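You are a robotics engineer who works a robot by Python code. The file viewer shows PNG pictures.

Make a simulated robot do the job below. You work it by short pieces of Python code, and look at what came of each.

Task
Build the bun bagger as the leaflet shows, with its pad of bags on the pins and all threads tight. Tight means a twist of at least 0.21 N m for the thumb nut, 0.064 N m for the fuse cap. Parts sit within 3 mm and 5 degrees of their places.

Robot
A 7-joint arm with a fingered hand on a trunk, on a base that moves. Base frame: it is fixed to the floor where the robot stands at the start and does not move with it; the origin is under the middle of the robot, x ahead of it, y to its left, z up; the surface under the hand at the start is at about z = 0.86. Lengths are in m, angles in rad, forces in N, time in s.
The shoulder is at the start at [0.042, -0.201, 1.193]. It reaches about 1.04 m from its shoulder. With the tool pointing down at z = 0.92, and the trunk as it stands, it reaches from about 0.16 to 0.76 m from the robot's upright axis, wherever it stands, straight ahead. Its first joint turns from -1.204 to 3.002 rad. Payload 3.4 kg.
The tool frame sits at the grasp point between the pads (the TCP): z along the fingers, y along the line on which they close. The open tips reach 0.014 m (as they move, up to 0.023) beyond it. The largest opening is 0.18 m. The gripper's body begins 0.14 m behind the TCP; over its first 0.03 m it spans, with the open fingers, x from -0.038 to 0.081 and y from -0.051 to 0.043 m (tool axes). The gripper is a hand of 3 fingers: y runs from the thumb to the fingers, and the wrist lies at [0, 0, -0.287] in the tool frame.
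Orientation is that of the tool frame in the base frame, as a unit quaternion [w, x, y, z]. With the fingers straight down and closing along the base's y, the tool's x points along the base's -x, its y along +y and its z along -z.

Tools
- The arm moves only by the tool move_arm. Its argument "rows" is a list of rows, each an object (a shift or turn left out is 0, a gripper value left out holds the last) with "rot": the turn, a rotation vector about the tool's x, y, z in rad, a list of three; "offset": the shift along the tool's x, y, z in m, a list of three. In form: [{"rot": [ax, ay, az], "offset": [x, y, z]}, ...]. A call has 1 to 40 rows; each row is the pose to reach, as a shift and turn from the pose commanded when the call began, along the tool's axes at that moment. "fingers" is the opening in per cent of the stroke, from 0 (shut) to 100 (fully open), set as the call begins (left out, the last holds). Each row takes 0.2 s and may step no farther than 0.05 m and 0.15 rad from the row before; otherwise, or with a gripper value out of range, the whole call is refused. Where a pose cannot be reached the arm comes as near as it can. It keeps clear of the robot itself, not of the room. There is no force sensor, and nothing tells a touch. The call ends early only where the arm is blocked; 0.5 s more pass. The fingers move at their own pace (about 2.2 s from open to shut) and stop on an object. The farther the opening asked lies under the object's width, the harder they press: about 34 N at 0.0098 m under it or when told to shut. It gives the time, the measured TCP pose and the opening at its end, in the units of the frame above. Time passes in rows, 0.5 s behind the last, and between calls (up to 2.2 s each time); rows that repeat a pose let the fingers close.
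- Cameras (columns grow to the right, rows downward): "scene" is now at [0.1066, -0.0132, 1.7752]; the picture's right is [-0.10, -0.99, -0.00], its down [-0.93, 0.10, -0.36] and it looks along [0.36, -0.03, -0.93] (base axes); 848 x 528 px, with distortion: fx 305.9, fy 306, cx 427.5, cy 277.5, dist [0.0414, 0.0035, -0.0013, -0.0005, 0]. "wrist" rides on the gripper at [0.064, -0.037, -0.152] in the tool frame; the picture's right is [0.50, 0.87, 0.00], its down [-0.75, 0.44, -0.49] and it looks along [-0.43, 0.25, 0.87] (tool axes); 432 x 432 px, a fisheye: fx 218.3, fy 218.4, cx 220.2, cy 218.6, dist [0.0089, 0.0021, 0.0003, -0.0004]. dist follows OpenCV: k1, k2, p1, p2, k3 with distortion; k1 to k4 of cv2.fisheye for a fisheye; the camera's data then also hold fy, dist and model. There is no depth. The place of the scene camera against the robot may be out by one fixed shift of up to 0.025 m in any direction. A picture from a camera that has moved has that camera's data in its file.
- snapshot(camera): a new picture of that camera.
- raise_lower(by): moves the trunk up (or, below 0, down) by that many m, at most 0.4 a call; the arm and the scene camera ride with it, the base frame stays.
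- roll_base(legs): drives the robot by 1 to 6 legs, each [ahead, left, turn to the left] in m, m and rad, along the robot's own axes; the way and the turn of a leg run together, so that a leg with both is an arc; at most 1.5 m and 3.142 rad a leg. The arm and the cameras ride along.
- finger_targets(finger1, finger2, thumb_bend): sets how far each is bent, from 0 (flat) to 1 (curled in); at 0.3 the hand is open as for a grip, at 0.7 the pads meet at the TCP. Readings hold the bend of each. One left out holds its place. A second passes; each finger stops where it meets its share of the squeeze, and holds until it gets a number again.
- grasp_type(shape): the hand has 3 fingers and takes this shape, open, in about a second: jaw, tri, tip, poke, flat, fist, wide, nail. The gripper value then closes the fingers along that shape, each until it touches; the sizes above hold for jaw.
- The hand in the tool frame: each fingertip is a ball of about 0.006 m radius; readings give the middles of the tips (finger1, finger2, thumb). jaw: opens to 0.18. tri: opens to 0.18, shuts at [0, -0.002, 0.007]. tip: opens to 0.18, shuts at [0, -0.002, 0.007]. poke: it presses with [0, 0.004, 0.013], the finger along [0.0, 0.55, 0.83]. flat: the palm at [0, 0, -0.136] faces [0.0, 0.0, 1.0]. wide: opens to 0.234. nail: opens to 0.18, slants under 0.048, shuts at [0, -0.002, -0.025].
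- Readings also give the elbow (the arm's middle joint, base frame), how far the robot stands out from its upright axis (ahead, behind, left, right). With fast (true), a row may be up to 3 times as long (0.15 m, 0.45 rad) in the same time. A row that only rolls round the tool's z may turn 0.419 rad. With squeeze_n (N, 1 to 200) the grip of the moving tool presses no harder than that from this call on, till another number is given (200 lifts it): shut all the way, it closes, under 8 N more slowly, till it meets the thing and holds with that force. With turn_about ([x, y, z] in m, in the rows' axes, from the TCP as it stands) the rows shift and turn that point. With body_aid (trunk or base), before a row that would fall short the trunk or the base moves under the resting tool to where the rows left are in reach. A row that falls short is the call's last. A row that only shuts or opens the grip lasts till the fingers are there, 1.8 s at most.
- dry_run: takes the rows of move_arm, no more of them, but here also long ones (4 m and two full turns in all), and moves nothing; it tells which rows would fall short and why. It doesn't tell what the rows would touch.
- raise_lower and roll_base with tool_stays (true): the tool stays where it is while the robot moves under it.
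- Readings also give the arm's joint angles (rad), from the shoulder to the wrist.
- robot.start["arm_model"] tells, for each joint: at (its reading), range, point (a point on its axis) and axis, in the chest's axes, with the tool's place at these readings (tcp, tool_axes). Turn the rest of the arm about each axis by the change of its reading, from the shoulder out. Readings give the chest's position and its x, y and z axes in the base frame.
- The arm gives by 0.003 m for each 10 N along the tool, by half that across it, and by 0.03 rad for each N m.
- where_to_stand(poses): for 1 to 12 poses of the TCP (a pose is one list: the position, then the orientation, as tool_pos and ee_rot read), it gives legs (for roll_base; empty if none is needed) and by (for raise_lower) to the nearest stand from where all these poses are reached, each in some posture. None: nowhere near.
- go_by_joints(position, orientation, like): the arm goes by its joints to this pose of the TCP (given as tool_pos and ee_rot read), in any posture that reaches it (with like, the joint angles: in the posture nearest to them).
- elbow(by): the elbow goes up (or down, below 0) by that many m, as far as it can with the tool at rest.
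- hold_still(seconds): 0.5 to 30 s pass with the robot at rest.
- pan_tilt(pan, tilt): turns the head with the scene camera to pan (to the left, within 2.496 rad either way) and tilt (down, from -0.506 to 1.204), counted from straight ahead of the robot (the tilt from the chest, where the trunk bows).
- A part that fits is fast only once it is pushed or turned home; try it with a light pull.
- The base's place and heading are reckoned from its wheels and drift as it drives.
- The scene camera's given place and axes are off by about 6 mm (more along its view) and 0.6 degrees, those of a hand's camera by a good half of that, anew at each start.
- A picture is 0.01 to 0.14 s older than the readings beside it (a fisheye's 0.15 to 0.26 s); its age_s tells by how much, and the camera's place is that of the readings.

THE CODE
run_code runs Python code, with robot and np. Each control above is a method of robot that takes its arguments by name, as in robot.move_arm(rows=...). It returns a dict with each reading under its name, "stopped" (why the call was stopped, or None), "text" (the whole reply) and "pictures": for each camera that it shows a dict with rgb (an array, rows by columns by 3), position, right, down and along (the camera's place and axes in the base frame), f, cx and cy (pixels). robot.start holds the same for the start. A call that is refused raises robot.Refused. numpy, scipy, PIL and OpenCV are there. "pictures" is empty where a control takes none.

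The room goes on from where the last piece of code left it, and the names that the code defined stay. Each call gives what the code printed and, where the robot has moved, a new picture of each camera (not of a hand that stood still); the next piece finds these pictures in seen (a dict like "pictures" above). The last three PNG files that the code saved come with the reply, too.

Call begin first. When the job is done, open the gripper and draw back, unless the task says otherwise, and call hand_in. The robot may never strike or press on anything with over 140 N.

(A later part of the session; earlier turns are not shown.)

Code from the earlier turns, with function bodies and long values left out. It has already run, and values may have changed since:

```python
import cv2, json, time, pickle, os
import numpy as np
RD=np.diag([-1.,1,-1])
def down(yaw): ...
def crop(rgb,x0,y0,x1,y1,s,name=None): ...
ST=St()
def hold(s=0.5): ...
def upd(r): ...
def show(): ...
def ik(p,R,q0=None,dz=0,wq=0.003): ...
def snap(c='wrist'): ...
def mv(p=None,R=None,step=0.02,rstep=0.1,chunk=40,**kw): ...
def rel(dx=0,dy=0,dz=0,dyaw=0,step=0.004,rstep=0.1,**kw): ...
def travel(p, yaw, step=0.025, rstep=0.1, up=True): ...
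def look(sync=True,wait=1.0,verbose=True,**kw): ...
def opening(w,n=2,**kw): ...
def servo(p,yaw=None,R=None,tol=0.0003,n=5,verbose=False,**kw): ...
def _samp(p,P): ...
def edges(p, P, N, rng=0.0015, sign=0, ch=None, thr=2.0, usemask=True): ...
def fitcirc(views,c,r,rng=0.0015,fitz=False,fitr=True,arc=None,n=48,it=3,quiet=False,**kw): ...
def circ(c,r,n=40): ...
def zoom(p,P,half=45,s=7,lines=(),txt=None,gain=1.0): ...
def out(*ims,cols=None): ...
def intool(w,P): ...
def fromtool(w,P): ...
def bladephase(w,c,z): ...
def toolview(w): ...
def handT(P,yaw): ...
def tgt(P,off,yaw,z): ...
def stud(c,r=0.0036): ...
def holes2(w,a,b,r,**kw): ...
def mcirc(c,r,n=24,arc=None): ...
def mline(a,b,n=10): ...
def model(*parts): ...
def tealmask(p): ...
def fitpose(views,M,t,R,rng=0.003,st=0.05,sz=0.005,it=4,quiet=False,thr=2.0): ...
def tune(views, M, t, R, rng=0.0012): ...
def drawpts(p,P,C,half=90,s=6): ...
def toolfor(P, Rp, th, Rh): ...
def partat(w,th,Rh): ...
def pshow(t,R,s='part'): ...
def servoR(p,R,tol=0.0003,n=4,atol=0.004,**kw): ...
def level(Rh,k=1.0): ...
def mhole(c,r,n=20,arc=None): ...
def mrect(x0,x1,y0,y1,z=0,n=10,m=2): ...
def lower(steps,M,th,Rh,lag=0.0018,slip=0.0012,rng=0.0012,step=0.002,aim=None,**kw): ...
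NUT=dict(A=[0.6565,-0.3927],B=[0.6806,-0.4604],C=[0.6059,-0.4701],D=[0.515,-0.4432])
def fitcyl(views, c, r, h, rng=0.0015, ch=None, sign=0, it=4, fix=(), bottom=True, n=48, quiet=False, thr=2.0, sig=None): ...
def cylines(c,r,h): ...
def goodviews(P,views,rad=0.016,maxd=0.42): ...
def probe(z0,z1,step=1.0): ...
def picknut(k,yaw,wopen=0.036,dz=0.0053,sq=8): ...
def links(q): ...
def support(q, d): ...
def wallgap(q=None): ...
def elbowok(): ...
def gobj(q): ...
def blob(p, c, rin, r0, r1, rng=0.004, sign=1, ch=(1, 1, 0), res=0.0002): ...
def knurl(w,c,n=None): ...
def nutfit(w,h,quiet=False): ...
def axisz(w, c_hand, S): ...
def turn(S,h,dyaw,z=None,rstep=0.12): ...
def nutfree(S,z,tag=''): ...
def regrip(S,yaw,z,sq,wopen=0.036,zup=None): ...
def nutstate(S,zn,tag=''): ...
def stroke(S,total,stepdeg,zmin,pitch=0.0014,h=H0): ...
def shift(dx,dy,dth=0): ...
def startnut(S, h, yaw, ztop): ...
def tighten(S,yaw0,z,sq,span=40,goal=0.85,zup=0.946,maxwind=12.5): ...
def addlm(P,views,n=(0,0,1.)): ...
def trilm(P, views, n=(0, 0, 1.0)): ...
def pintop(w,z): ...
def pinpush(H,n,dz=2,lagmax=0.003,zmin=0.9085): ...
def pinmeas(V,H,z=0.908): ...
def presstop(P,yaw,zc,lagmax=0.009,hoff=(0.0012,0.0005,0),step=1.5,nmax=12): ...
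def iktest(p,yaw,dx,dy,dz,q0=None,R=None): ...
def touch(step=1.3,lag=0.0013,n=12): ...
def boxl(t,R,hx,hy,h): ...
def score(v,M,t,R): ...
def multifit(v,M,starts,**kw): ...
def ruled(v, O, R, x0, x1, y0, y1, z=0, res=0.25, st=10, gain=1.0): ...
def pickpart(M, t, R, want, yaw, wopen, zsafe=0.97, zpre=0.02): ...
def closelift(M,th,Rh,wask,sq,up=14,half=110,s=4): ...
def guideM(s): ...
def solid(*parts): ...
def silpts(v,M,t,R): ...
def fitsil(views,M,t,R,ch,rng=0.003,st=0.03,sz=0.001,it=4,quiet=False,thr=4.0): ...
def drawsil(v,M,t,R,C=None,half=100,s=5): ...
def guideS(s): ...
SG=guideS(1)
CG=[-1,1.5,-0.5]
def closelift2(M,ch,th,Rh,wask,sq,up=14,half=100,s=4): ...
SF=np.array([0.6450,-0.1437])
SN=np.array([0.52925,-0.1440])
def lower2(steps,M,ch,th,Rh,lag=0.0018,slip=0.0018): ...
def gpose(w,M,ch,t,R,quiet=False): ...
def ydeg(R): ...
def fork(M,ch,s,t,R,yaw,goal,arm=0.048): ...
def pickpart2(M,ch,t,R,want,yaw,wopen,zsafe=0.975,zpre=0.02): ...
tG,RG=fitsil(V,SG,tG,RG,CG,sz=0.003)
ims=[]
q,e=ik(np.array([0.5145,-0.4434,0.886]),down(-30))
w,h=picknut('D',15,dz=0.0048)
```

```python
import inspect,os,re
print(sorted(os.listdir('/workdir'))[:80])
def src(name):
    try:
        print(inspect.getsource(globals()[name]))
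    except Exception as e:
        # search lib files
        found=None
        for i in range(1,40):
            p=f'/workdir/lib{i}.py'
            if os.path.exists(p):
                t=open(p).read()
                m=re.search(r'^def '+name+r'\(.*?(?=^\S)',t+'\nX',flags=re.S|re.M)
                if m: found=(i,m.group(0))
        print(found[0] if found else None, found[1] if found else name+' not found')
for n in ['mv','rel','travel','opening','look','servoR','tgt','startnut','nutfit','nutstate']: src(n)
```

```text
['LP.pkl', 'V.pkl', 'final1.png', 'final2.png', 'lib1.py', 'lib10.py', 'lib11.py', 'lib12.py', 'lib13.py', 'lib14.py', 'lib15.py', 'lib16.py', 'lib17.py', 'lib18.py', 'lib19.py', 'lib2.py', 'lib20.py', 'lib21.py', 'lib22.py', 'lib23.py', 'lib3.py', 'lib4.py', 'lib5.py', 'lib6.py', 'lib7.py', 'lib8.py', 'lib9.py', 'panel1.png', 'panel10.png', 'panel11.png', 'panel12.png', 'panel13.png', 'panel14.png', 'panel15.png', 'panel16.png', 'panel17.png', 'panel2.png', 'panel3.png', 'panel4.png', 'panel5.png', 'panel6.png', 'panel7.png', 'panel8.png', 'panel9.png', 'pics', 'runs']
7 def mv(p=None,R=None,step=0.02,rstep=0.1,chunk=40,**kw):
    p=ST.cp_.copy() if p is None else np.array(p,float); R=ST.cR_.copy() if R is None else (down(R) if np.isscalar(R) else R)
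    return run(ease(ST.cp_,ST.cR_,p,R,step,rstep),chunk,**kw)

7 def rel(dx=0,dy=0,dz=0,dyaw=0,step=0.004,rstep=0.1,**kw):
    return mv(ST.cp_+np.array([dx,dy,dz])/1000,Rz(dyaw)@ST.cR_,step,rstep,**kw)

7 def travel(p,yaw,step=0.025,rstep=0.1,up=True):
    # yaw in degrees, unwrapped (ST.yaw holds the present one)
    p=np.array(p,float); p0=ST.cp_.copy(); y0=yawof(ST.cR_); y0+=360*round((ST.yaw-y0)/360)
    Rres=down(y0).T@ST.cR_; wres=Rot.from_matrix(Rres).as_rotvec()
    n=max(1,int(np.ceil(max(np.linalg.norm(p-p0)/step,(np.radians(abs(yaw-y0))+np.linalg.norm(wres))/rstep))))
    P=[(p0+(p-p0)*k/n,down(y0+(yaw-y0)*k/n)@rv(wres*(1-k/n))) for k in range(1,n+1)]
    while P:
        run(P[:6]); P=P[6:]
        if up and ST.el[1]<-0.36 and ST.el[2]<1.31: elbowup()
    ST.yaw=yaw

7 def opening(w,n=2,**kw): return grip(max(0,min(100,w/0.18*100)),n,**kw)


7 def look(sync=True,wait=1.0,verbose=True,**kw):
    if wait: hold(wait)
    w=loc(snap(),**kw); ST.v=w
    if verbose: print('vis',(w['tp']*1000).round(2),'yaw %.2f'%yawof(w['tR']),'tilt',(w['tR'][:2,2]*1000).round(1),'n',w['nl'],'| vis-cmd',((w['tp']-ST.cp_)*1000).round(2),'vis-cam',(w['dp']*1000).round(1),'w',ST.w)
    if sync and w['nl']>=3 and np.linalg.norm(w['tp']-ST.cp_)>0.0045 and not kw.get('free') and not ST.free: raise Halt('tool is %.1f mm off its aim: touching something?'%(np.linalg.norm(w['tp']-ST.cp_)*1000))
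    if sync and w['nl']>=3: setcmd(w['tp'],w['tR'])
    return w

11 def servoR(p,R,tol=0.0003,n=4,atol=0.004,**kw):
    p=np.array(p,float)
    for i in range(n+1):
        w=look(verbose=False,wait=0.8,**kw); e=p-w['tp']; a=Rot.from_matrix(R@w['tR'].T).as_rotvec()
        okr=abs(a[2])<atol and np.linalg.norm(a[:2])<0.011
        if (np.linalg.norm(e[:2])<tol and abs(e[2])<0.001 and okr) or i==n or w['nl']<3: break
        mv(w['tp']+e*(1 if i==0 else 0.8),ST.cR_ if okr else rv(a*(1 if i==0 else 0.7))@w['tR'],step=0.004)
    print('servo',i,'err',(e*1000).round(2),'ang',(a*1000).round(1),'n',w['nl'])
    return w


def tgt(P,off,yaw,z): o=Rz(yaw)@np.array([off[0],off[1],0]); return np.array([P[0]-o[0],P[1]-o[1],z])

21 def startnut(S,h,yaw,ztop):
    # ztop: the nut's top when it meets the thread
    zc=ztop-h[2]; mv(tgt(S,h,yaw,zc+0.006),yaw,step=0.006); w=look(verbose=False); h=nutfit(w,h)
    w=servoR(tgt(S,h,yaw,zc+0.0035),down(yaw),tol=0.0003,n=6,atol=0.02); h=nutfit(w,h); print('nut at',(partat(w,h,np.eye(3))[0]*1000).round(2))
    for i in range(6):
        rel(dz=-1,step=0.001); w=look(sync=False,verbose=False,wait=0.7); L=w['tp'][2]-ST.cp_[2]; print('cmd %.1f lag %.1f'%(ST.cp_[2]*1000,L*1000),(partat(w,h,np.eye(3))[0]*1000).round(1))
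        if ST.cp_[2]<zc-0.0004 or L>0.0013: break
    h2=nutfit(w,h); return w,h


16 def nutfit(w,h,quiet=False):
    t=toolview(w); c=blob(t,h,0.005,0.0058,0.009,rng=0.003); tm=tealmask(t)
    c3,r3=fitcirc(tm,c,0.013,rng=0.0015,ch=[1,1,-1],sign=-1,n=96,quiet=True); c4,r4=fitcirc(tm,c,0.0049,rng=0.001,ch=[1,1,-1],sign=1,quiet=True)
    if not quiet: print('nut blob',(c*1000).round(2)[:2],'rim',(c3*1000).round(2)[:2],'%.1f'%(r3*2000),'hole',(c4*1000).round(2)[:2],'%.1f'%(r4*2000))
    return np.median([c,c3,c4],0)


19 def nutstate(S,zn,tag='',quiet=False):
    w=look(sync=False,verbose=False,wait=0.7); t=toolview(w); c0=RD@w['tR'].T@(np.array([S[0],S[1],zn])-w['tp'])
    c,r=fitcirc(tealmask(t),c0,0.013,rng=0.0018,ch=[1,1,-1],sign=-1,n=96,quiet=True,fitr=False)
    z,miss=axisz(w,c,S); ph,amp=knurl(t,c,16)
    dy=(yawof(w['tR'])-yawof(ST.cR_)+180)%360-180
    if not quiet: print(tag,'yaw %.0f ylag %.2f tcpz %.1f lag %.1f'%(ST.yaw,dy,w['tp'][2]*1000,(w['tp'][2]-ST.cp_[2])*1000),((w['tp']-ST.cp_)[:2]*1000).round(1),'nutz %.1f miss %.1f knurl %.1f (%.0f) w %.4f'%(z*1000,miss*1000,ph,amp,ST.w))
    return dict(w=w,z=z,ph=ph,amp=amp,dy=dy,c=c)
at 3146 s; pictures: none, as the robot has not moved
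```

View /workdir/panel13.png

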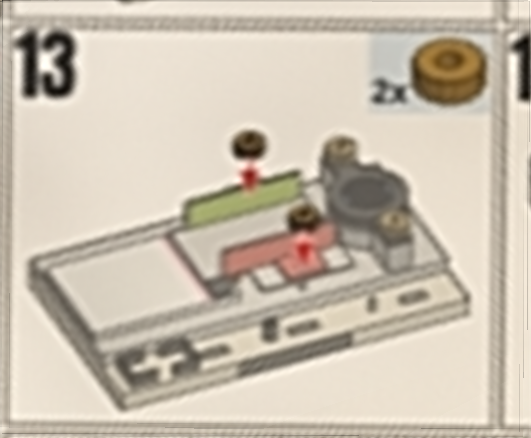

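```python
ST.free=False
print(ST.cp_,ST.yaw,ST.q.round(2))
mv([0.53,-0.43,0.99],step=0.015)
travel([0.645,-0.144,0.99],90); show()
w=look(); h=nutfit(w,h); print(h)
out(w['rgb'],zoom(w,[0.645,-0.1437,0.93],half=70,s=6)); time.sleep(0.4)
```

```text
[ 0.5154 -0.4441  0.9001] 15 [ 0.66  1.95 -1.49  1.99  1.55 -0.72 -1.49]
p [ 646.2 -146.4  990.1] yaw 89.8 z [-0.001  0.002 -1.   ] w 0.0239 q [ 0.73  1.44 -0.94  2.24  1.36 -1.48 -2.09] elb [ 0.384 -0.397  1.323] trunk [-0.472, 0.071] t 3152.9
vis [ 646.64 -144.2   989.22] yaw 89.83 tilt [-2.9  1.4] n 21 | vis-cmd [ 1.64 -0.2  -0.78] vis-cam [0.1 0.1 1.1] w 0.0242
nut blob [4.37 1.69] rim [4.51 2.11] 26.6 hole [3.82 1.95] 10.2
[ 0.0044  0.0019 -0.005 ]
at 3154 s; pictures: scene, wrist, o129.png
```

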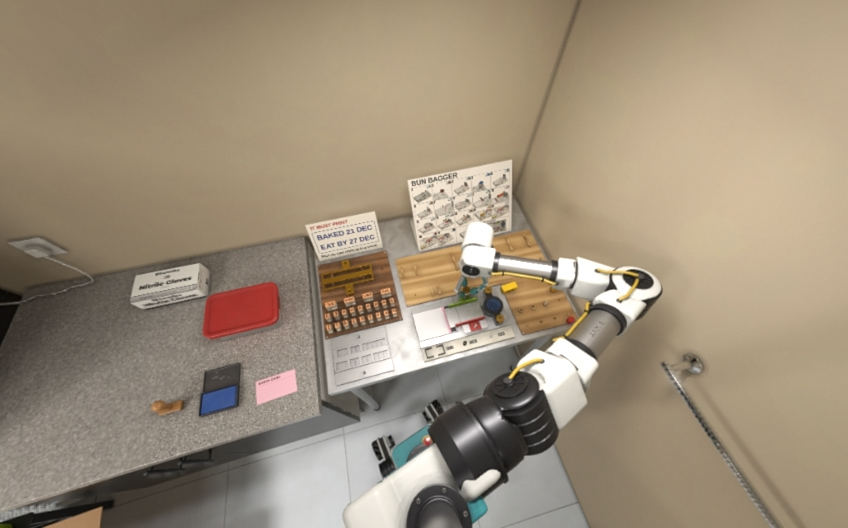

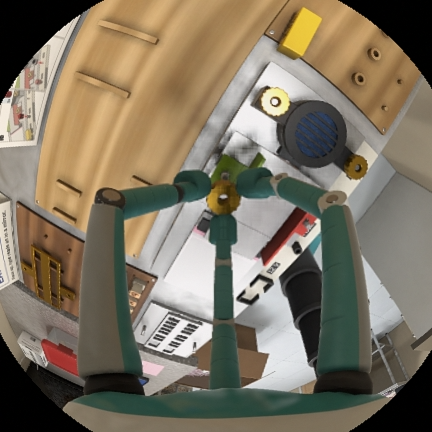

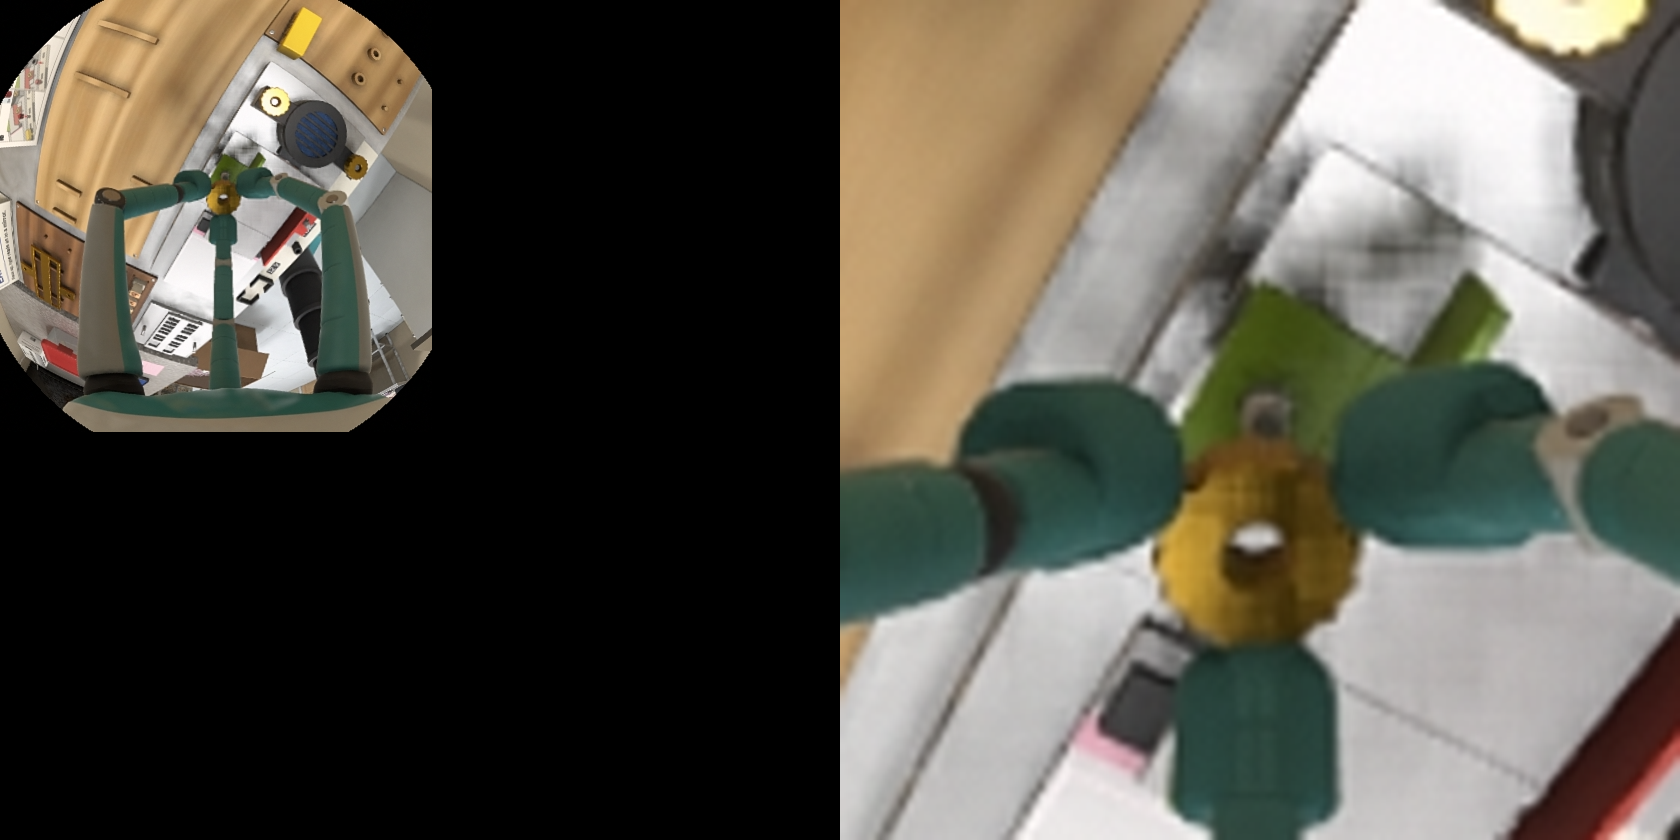

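```python
print((ST.tips*1000).round(1)); print([ (k,v) for k,v in ST.r.items() if k not in ('text','pictures')])
t=toolview(w)
print((np.array([RD@((p-ST.p)@ST.R) for p in ST.tips])*1000).round(1))
ims=[zoom(t,[0.002,0.001,-0.008],half=36,s=11,gain=1.5,lines=[circ(h,0.013),circ(h,0.0049),circ(h-[0,0,0.0124],0.013)])]
ims.append(zoom(t,[0.002,0.001,-0.008],half=36,s=11,gain=1.5))
out(*ims); time.sleep(0.4)
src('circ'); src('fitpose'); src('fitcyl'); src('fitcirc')
```

```text
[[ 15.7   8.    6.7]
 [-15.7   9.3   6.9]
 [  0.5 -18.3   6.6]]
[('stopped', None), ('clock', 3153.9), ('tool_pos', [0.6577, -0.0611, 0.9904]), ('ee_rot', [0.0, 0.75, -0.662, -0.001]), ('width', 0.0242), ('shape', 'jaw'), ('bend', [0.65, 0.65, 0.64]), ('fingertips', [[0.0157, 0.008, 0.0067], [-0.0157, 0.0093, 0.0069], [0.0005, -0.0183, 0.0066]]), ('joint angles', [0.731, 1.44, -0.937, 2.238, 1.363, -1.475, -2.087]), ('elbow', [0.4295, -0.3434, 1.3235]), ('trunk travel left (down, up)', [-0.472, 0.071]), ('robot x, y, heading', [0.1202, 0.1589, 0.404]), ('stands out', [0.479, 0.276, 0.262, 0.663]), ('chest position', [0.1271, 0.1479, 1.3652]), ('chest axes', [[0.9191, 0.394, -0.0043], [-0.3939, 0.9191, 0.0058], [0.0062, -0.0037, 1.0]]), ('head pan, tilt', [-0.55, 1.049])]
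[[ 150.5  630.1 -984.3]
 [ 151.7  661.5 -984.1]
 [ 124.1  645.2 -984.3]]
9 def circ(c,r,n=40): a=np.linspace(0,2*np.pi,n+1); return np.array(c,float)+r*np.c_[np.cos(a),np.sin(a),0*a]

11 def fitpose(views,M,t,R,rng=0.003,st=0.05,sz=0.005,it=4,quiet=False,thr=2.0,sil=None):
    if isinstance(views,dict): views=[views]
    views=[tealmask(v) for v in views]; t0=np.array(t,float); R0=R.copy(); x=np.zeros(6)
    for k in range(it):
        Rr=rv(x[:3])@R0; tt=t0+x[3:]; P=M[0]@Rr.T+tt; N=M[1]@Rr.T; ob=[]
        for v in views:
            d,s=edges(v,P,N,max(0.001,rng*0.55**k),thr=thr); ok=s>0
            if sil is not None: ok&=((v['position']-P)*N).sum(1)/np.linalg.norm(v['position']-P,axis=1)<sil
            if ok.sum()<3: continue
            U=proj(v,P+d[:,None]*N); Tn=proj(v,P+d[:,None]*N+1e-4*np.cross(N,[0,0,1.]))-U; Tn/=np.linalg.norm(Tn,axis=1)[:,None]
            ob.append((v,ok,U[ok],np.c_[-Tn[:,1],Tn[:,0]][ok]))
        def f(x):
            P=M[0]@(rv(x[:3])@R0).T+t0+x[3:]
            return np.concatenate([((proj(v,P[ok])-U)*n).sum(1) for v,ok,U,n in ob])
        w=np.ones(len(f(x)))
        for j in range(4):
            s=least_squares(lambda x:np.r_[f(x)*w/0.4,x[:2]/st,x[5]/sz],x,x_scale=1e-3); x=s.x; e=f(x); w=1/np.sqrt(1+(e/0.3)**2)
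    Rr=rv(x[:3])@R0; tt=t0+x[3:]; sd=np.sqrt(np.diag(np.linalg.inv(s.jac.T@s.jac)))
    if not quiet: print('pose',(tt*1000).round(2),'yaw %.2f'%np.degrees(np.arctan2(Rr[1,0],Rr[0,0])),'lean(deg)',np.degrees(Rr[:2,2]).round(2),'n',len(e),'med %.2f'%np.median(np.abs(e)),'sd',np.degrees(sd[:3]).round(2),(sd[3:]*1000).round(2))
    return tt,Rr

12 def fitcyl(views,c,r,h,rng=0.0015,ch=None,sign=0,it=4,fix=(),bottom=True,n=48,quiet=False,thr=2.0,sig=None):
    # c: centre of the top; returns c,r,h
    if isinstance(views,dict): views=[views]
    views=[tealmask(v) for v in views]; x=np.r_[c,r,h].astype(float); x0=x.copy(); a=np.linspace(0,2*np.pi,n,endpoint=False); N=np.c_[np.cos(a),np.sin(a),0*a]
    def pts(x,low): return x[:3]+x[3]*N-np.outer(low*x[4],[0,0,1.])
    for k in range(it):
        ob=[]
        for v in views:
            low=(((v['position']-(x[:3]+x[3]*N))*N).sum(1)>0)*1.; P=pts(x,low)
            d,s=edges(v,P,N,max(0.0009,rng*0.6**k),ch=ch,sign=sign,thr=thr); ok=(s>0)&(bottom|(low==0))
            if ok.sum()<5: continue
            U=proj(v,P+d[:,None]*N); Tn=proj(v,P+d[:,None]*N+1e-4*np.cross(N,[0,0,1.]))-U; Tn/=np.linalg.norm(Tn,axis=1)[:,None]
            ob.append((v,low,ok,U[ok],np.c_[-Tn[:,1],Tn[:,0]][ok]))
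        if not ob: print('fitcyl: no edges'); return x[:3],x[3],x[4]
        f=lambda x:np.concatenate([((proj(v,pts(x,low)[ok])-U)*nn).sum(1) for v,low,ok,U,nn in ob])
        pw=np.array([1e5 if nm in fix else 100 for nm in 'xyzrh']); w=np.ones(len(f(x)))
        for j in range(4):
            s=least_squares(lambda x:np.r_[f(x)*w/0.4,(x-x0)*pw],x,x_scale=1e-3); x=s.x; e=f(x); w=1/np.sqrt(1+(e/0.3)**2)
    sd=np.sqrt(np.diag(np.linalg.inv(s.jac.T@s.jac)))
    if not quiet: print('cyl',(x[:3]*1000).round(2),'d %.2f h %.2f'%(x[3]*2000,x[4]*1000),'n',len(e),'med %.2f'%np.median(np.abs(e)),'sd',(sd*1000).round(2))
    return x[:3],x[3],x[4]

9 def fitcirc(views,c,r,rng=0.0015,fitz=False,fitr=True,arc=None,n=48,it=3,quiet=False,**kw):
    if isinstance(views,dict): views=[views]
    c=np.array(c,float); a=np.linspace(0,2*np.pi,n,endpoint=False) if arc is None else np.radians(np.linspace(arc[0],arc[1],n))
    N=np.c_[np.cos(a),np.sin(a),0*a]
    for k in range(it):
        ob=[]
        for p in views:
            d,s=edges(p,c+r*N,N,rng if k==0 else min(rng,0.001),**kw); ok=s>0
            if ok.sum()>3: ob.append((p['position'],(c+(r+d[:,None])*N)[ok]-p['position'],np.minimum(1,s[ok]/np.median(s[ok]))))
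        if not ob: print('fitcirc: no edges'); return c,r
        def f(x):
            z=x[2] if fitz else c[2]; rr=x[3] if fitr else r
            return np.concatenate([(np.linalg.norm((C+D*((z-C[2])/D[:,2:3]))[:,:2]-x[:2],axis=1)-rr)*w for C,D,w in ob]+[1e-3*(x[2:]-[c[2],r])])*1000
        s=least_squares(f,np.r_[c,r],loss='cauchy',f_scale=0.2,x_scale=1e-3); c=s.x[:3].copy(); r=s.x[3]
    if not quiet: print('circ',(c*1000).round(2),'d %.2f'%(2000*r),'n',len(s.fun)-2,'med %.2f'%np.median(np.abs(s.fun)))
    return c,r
at 3154 s; pictures: o130.png
```

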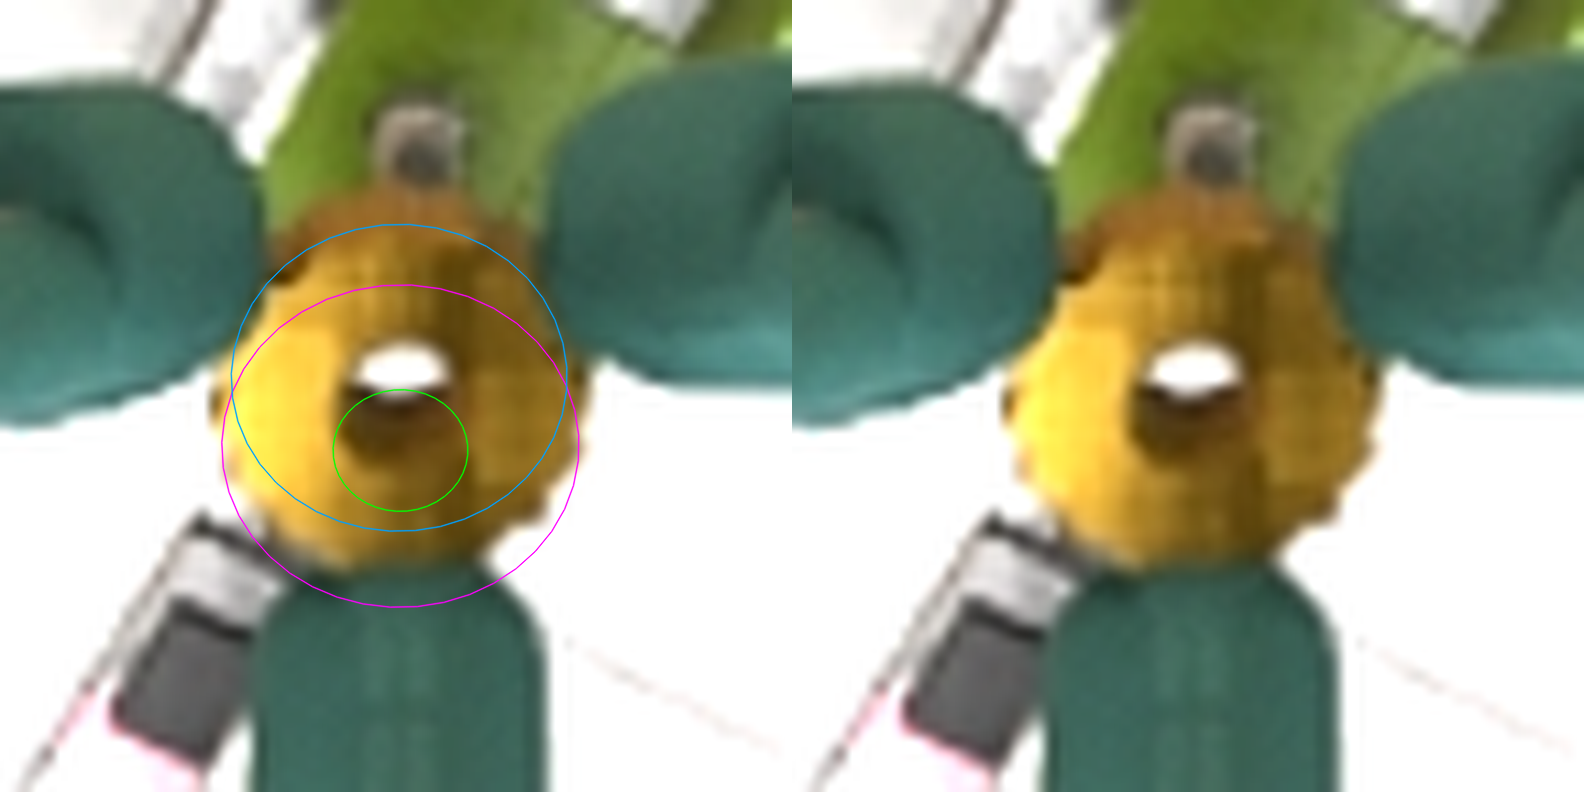

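```python
h=np.array([0.001,0.0002,-0.005]); tm=tealmask(t)
def nutfit2(w,h,quiet=False):
    t=toolview(w); tm=tealmask(t); c=np.array(h,float)
    for k in range(2):
        c3,r3=fitcirc(tm,c,0.013,rng=0.0015,ch=[1,1,-2],sign=-1,n=96,quiet=True,fitr=False,arc=(-75,135))
        c4,r4=fitcirc(tm,c,0.0049,rng=0.001,ch=[1,0,-1],sign=1,quiet=True)
        c5,r5,_=fitcyl(t,c,0.013,0.0124,ch=[1,0,-1],sign=-1,fix='zh',quiet=True)
        c=np.median([c3,c4,c5],0)
    if not quiet: print('rim',(c3*1000).round(2)[:2],'hole',(c4*1000).round(2)[:2],'%.1f'%(r4*2000),'cyl',(c5*1000).round(2)[:2],'%.1f'%(r5*2000))
    return c
h=nutfit2(w,h)
ims=[zoom(t,[0.002,0.001,-0.008],half=36,s=11,gain=1.3,lines=[circ(h,0.013),circ(h,0.0049),circ(h-[0,0,0.0124],0.013),circ(h-[0,0,0.0124],0.0049)])]
out(*ims); time.sleep(0.4)
```

```text
rim [1.36 0.17] hole [ 1.25 -0.01] 9.4 cyl [1.56 0.27] 25.8
at 3154 s; pictures: o131.png
```

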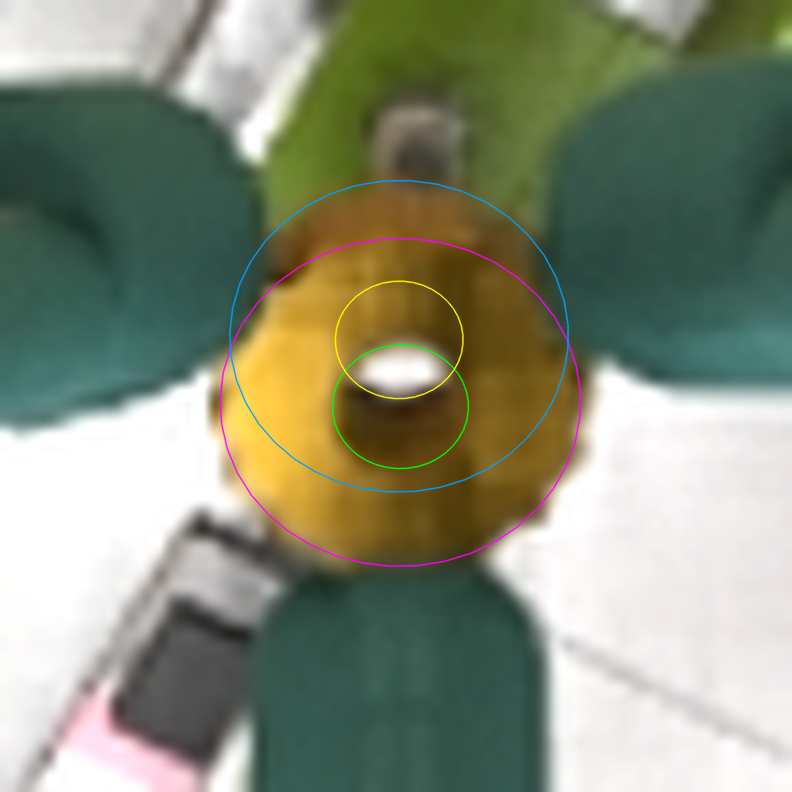

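```python
nutfit=nutfit2
print(SF,SN)
ims=[zoom(w,[SF[0],SF[1],0.925],half=25,s=14,gain=1.3,lines=[circ([SF[0],SF[1],0.9305],0.004),circ([SF[0],SF[1],0.9177],0.004)])]
mv(tgt(SF,h,90,0.972),90,step=0.008); w=look(); h=nutfit(w,h)
ims.append(zoom(w,[SF[0],SF[1],0.935],half=50,s=7,gain=1.3,lines=[circ([SF[0],SF[1],0.9305],0.004),circ([SF[0],SF[1],0.9177],0.004)]))
tG,RG=gpose(w,SG,CG,tG,RG)
out(*ims); time.sleep(0.4)
```

```text
[ 0.645  -0.1437] [ 0.5292 -0.144 ]
vis [ 645.2  -144.23  971.49] yaw 90.32 tilt [ 2.5 -1.4] n 18 | vis-cmd [ 0.03  0.83 -0.51] vis-cam [0.6 1.3 1.1] w 0.0242
rim [1.4  0.41] hole [ 1.67 -0.1 ] 9.0 cyl [1.5  1.11] 26.7
sil [ 643.98 -142.6   918.1 ] yaw 0.74 lean [-0.01  0.01] n 39 med 0.35 sd [0.11 0.11 0.24] [0.12 0.17 0.27]
at 3156 s; pictures: scene, wrist, o132.png
```

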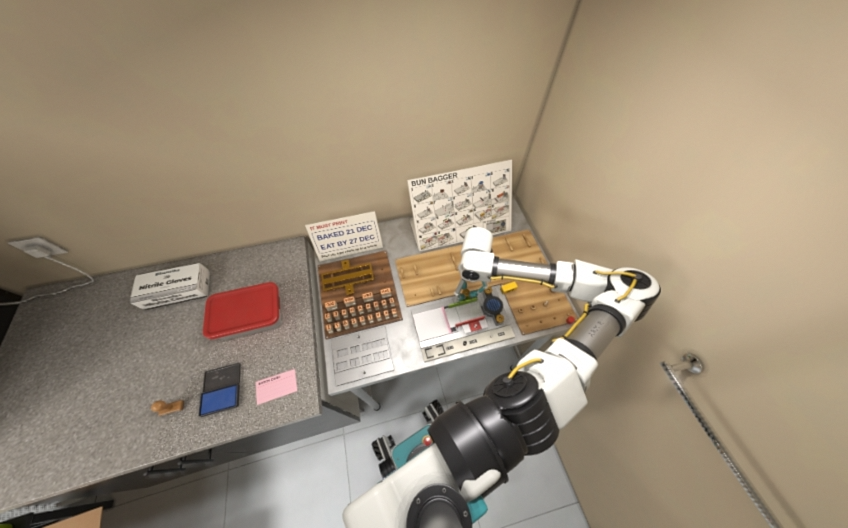

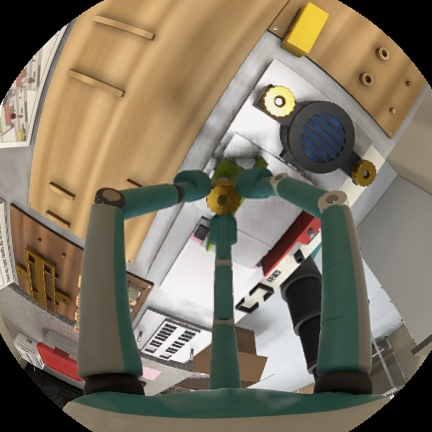

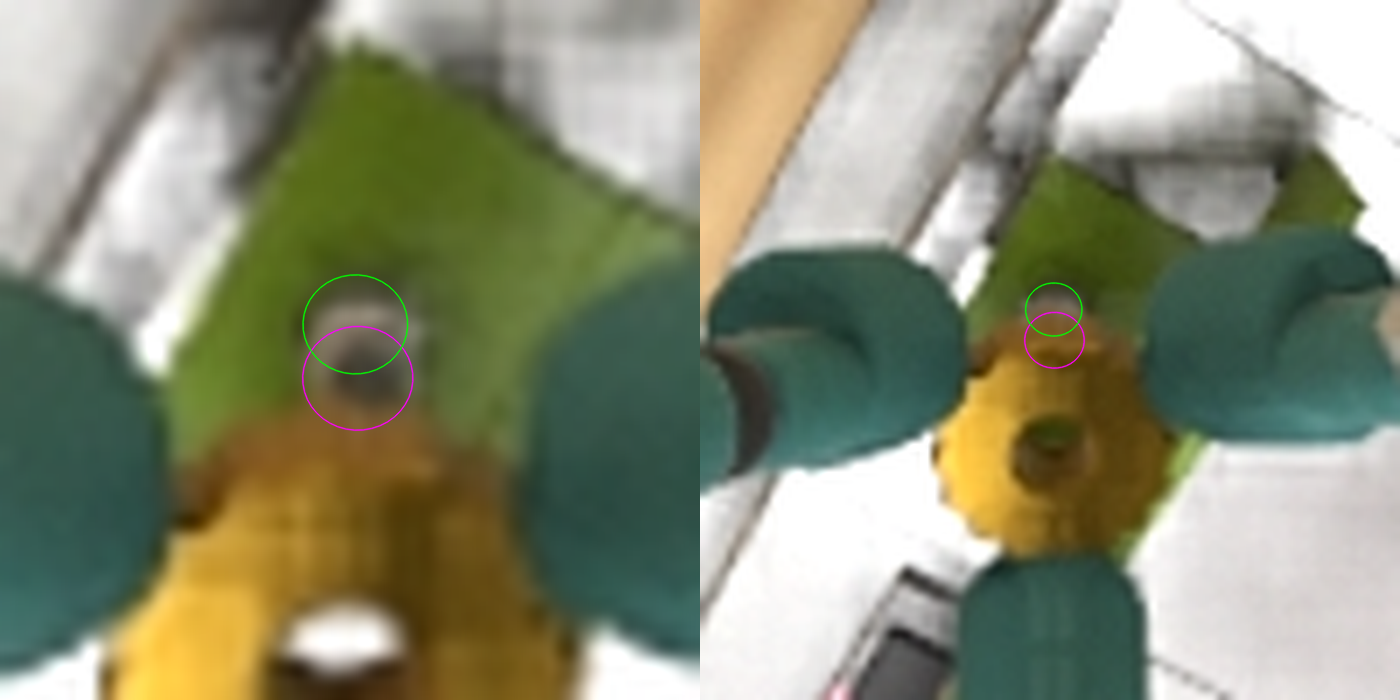

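```python
h=np.array([0.00145,0.0003,-0.005])
SF=np.array([0.645,-0.1439])
mv(tgt(SF,h,90,0.958),90,step=0.006); w=look(verbose=False)
w=servoR(tgt(SF,h,90,0.9525),down(90),tol=0.0003,n=5,atol=0.02); hh=nutfit(w,h); ims=[zoom(toolview(w),[0,0,-0.008],half=50,s=6,gain=1.3)]
for i in range(9):
    rel(dz=-1,step=0.001); w=look(sync=False,verbose=False,wait=0.7); L=w['tp'][2]-ST.cp_[2]; hh=nutfit(w,h,quiet=True)
    print('cmd %.1f lag %.1f'%(ST.cp_[2]*1000,L*1000),(partat(w,h,np.eye(3))[0]*1000).round(1),(hh*1000).round(2),ST.w)
    if i%2==1: ims.append(zoom(toolview(w),[0,0,-0.008],half=50,s=6,gain=1.3))
    if ST.cp_[2]<0.9462 or L>0.0012: break
ims.append(zoom(toolview(w),[0,0,-0.008],half=50,s=6,gain=1.3))
out(*ims,cols=3); time.sleep(0.4)
```

```text
servo 5 err [ 0.59 -0.12 -0.11] ang [-0.1  2.2  2.5] n 12
rim [1.54 0.53] hole [1.74 0.25] 9.6 cyl [1.34 0.38] 26.3
cmd 951.6 lag -0.5 [ 644.8 -143.3  946.1] [ 1.57  0.35 -5.  ] 0.0247
cmd 950.6 lag -0.2 [ 645.2 -143.9  945.4] [ 1.53  0.37 -5.  ] 0.0247
cmd 949.6 lag 0.3 [ 644.6 -144.3  944.9] [ 1.56  0.46 -5.  ] 0.0247
cmd 948.6 lag -0.1 [ 644.3 -143.8  943.5] [ 1.35  0.44 -5.  ] 0.0247
cmd 947.6 lag 0.3 [ 644.5 -144.5  942.9] [ 1.59 -0.43 -5.  ] 0.0243
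cmd 946.6 lag 0.7 [ 644.3 -143.7  942.3] [ 1.92  0.09 -5.  ] 0.0244
cmd 945.6 lag 1.0 [ 644.6 -143.3  941.6] [ 2.12  0.37 -5.  ] 0.0243
at 3175 s; pictures: scene, wrist, o133.png
```

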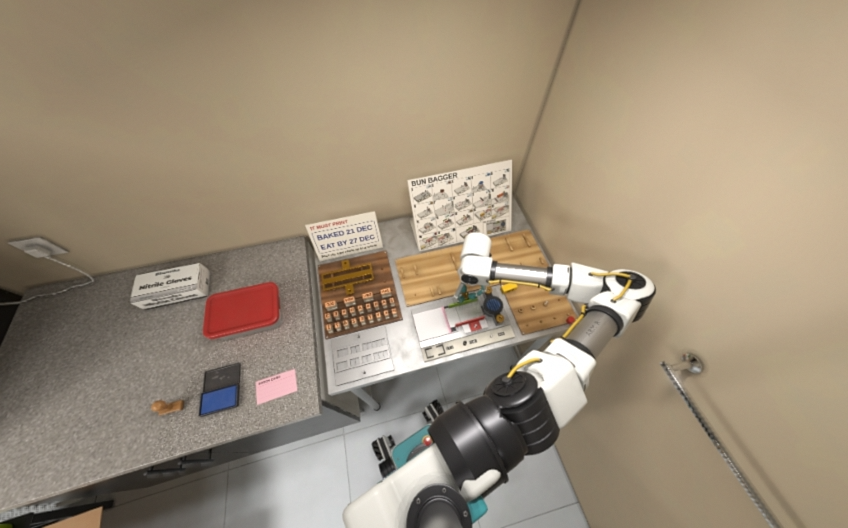

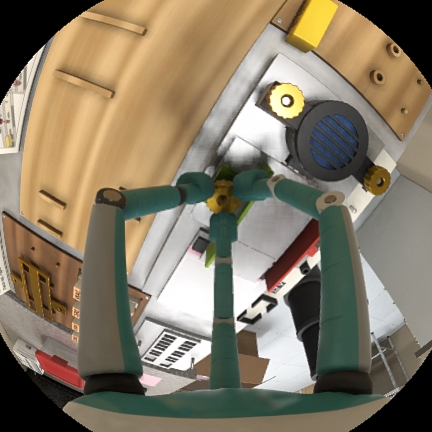

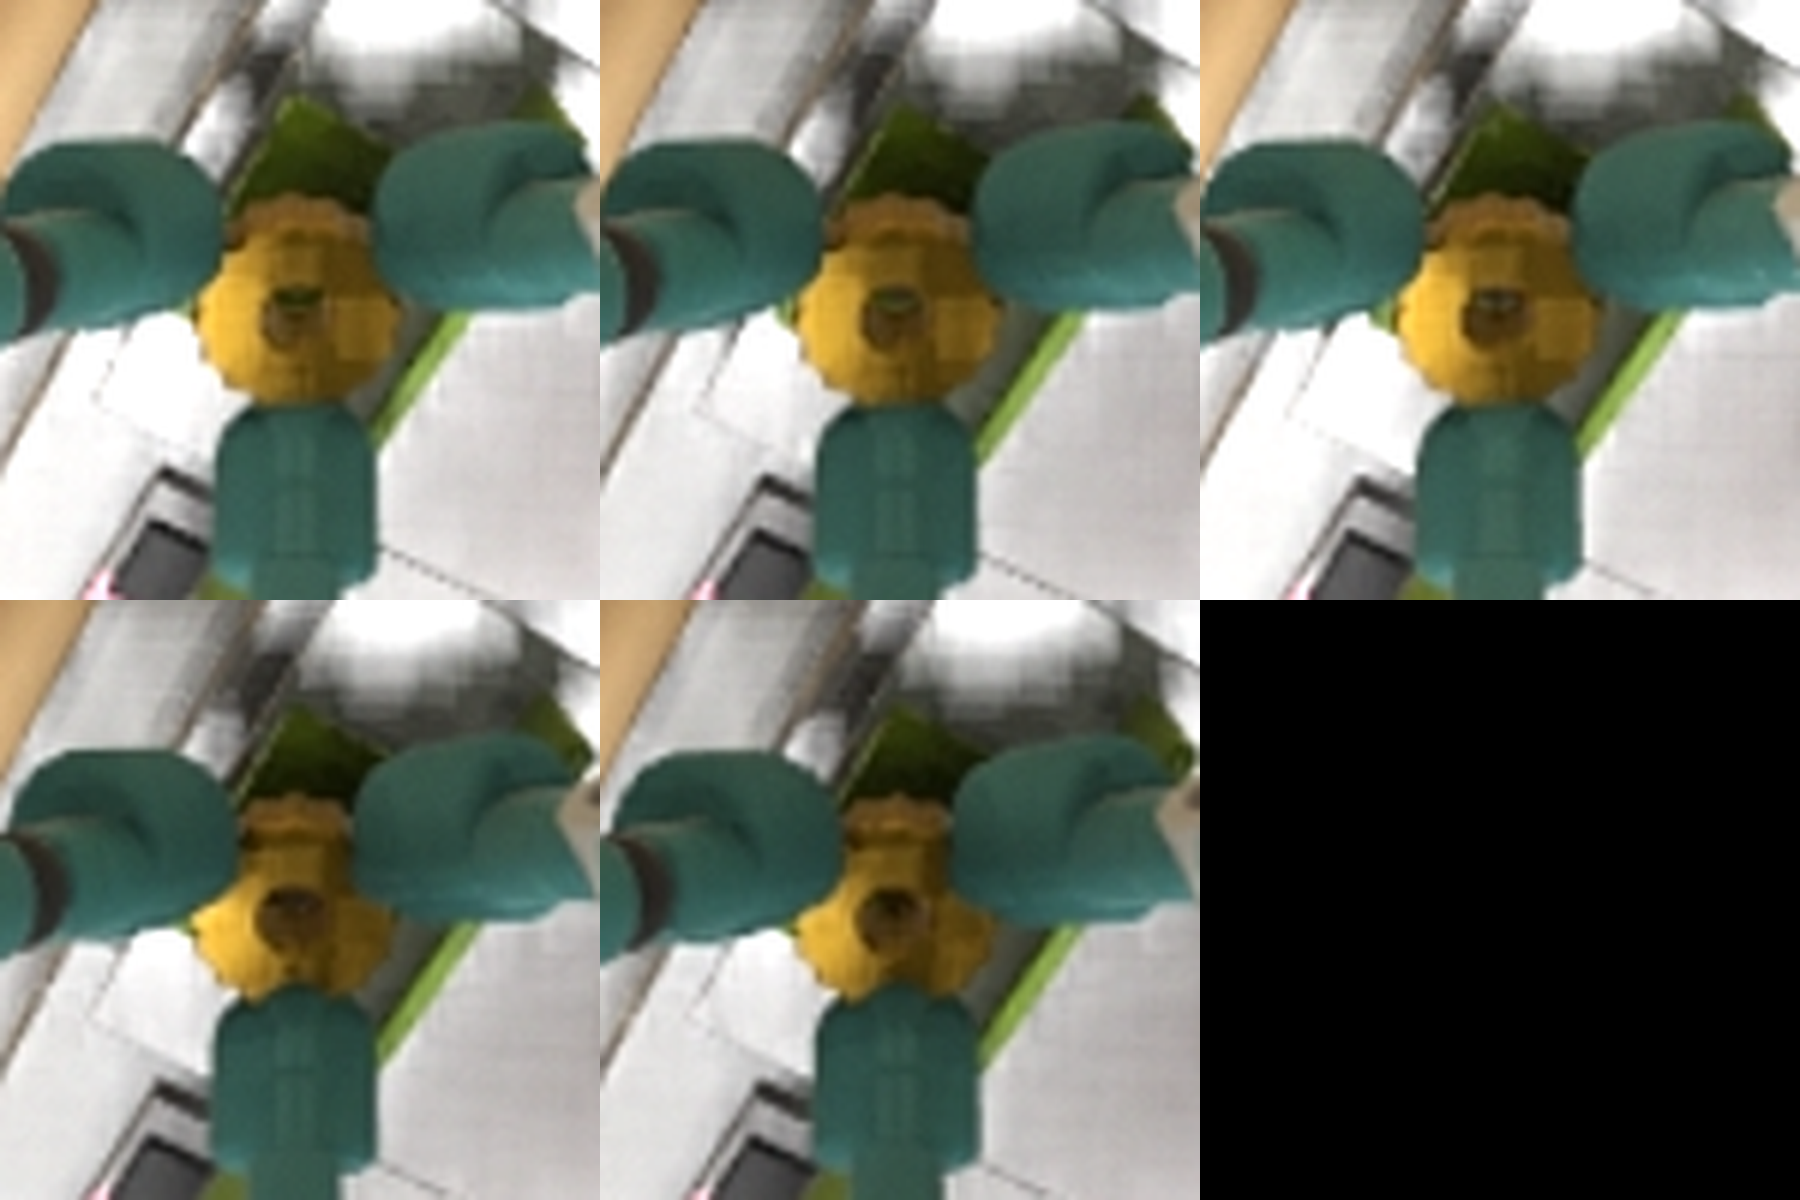

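```python
print((ST.tips*1000).round(1), ST.r['bend'], ST.w)
w=look(sync=False); tG2,RG2=gpose(w,SG,CG,tG,RG)
s=nutstate(SF,0.942,'now')
t=toolview(w)
out(zoom(t,[0,0,-0.008],half=60,s=8,gain=1.5),zoom(w,[SF[0],SF[1],0.935],half=30,s=16,gain=1.5,lines=[circ([SF[0],SF[1],0.9415],0.013),circ([SF[0],SF[1],0.9415],0.0049),circ([SF[0],SF[1],0.9291],0.013)])); time.sleep(0.4)
```

```text
[[ 11.8   7.1   5.7]
 [-13.2   6.7   5.8]
 [  0.4 -14.7   5.7]] [0.67, 0.67, 0.65] 0.0243
vis [ 644.87 -144.72  946.58] yaw 89.89 tilt [ 1.1 -0.6] n 12 | vis-cmd [0.16 0.51 0.96] vis-cam [-1.3  1.  -0.1] w 0.0243
sil [ 643.82 -142.82  918.2 ] yaw 0.68 lean [-0.01  0.01] n 26 med 0.23 sd [0.11 0.11 0.17] [0.15 0.25 0.27]
now yaw 90 ylag 0.04 tcpz 946.6 lag 1.0 [0.2 0.5] nutz 941.6 miss -0.1 knurl 7.9 (4) w 0.0243
at 3176 s; pictures: scene, wrist, o134.png
```

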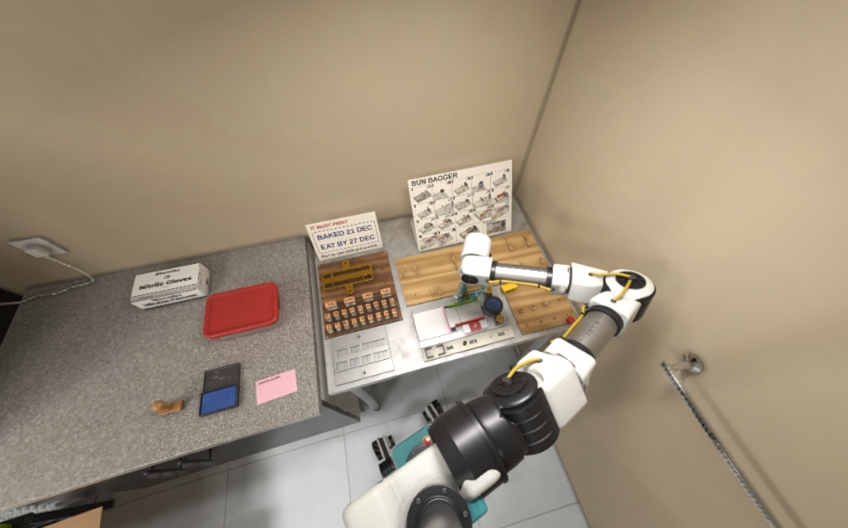

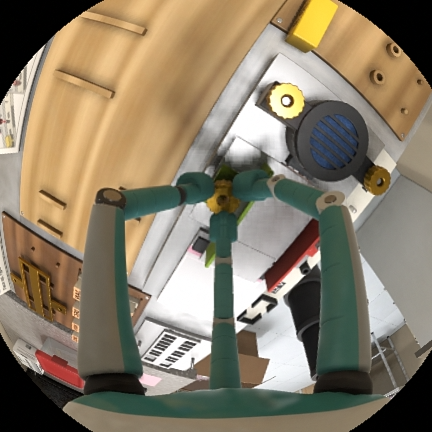

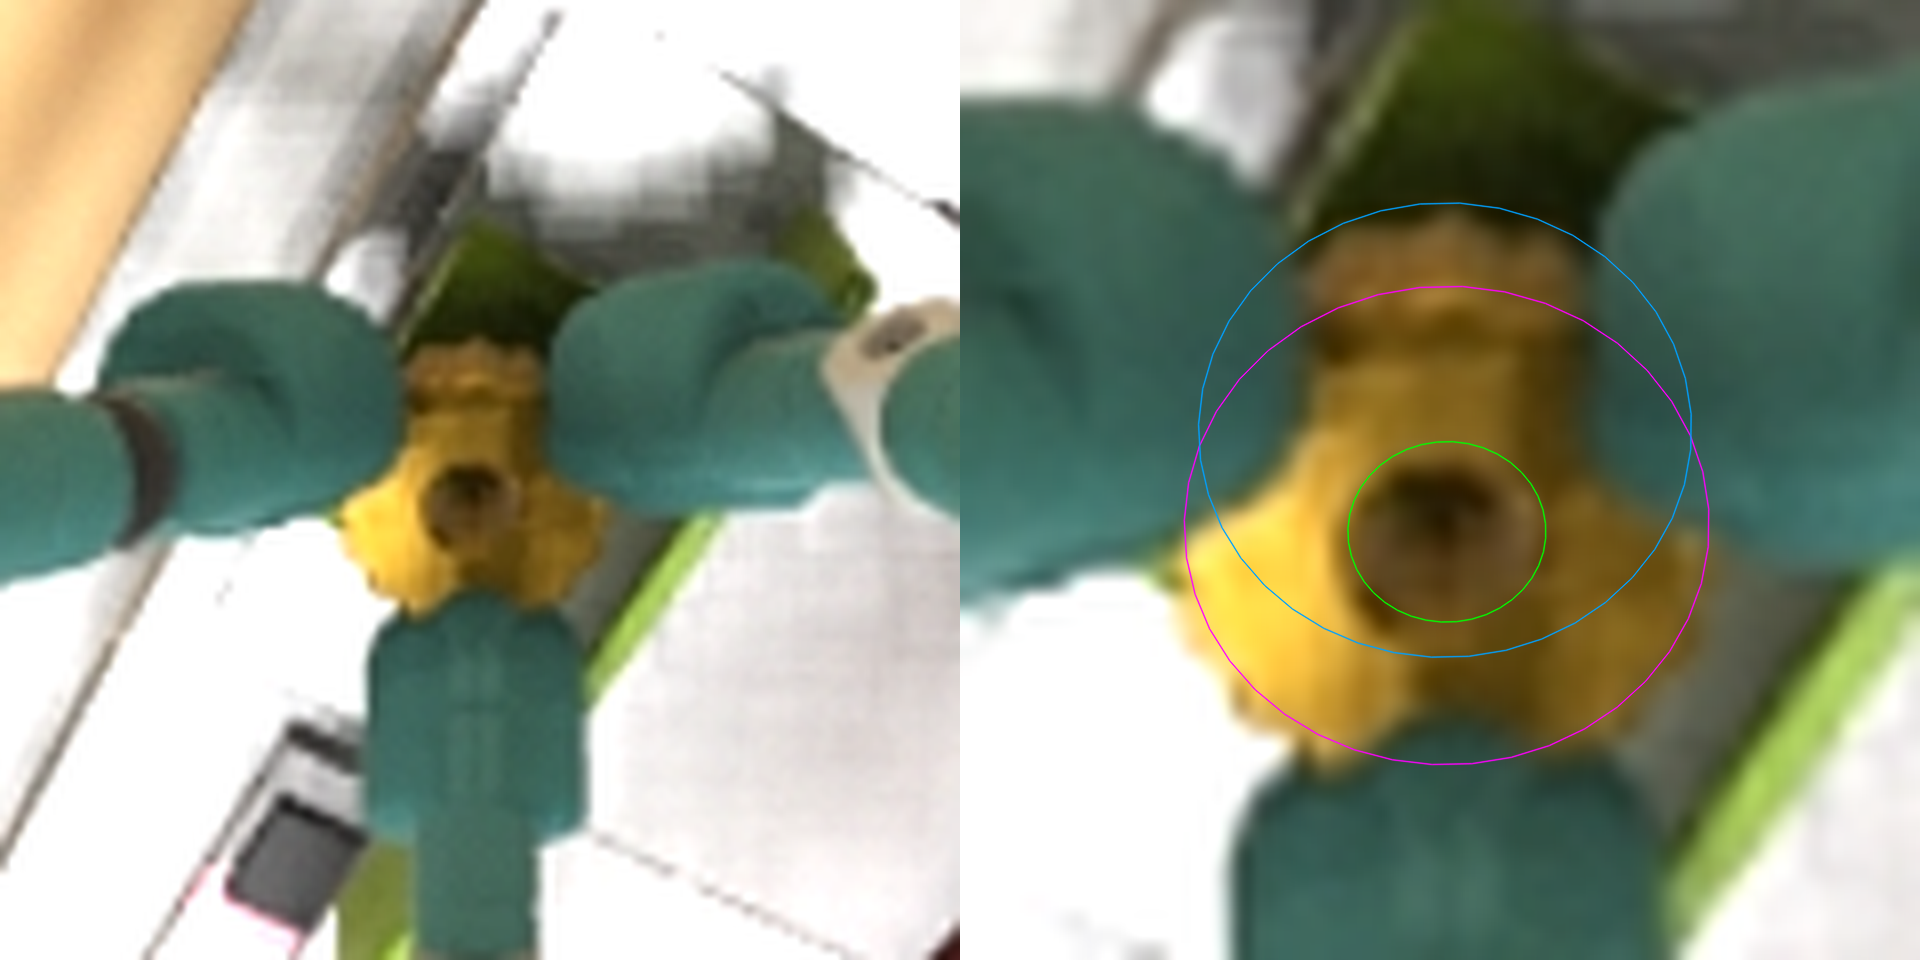

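```python
ST.zn=0.943
turn(SF,h,-5); s=nutstate(SF,ST.zn,'-5'); print((ST.tips*1000).round(1).tolist()); gpose(s['w'],SG,CG,tG,RG)
turn(SF,h,-5); s=nutstate(SF,ST.zn,'-10'); print((ST.tips*1000).round(1).tolist()); gpose(s['w'],SG,CG,tG,RG)
ims=[zoom(toolview(s['w']),[0,0,-0.008],half=45,s=7,gain=1.4)]
for k in range(3):
    rel(dz=1.5,step=0.001); s=nutstate(SF,ST.zn,'up'); print((ST.tips*1000).round(1).tolist()); ims.append(zoom(toolview(s['w']),[0,0,-0.008],half=45,s=7,gain=1.4))
out(*ims,cols=2); time.sleep(0.4)
```

```text
-5 yaw 85 ylag -0.09 tcpz 946.5 lag 0.9 [-0.3  0.7] nutz 940.8 miss 0.4 knurl 7.4 (1) w 0.0243
[[12.9, 6.8, 6.1], [-12.0, 7.8, 6.4], [0.4, -14.7, 5.7]]
sil [ 643.69 -143.05  918.2 ] yaw 0.64 lean [ 0.01 -0.  ] n 18 med 0.08 sd [0.11 0.11 0.21] [0.15 0.22 0.27]
-10 yaw 80 ylag -0.01 tcpz 945.2 lag -0.4 [-0.2  0.8] nutz 939.0 miss 0.2 knurl 4.3 (3) w 0.0208
[[12.0, 7.2, 5.9], [-12.4, 7.1, 6.5], [0.5, -15.3, 6.6]]
sil [ 643.42 -142.43  918.14] yaw 0.36 lean [ 0.01 -0.  ] n 18 med 0.12 sd [0.11 0.11 0.27] [0.14 0.21 0.29]
up yaw 80 ylag 0.01 tcpz 946.8 lag -0.3 [0.2 0.2] nutz 939.7 miss -0.1 knurl 3.5 (4) w 0.0224
[[12.0, 7.2, 5.9], [-12.4, 6.9, 6.3], [-0.2, -13.7, 5.8]]
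up yaw 80 ylag 0.05 tcpz 948.8 lag 0.2 [ 1.  -0.2] nutz 941.3 miss -0.9 knurl 4.8 (5) w 0.0224
[[13.2, 7.0, 5.9], [-12.0, 6.7, 5.6], [0.5, -15.4, 5.8]]
up yaw 80 ylag 0.05 tcpz 950.0 lag -0.1 [ 0.5 -0.2] nutz 941.5 miss -0.3 knurl 4.4 (3) w 0.0225
[[13.2, 7.0, 5.9], [-12.0, 6.7, 5.6], [0.5, -15.4, 5.8]]
at 3184 s; pictures: scene, wrist, o135.png
```

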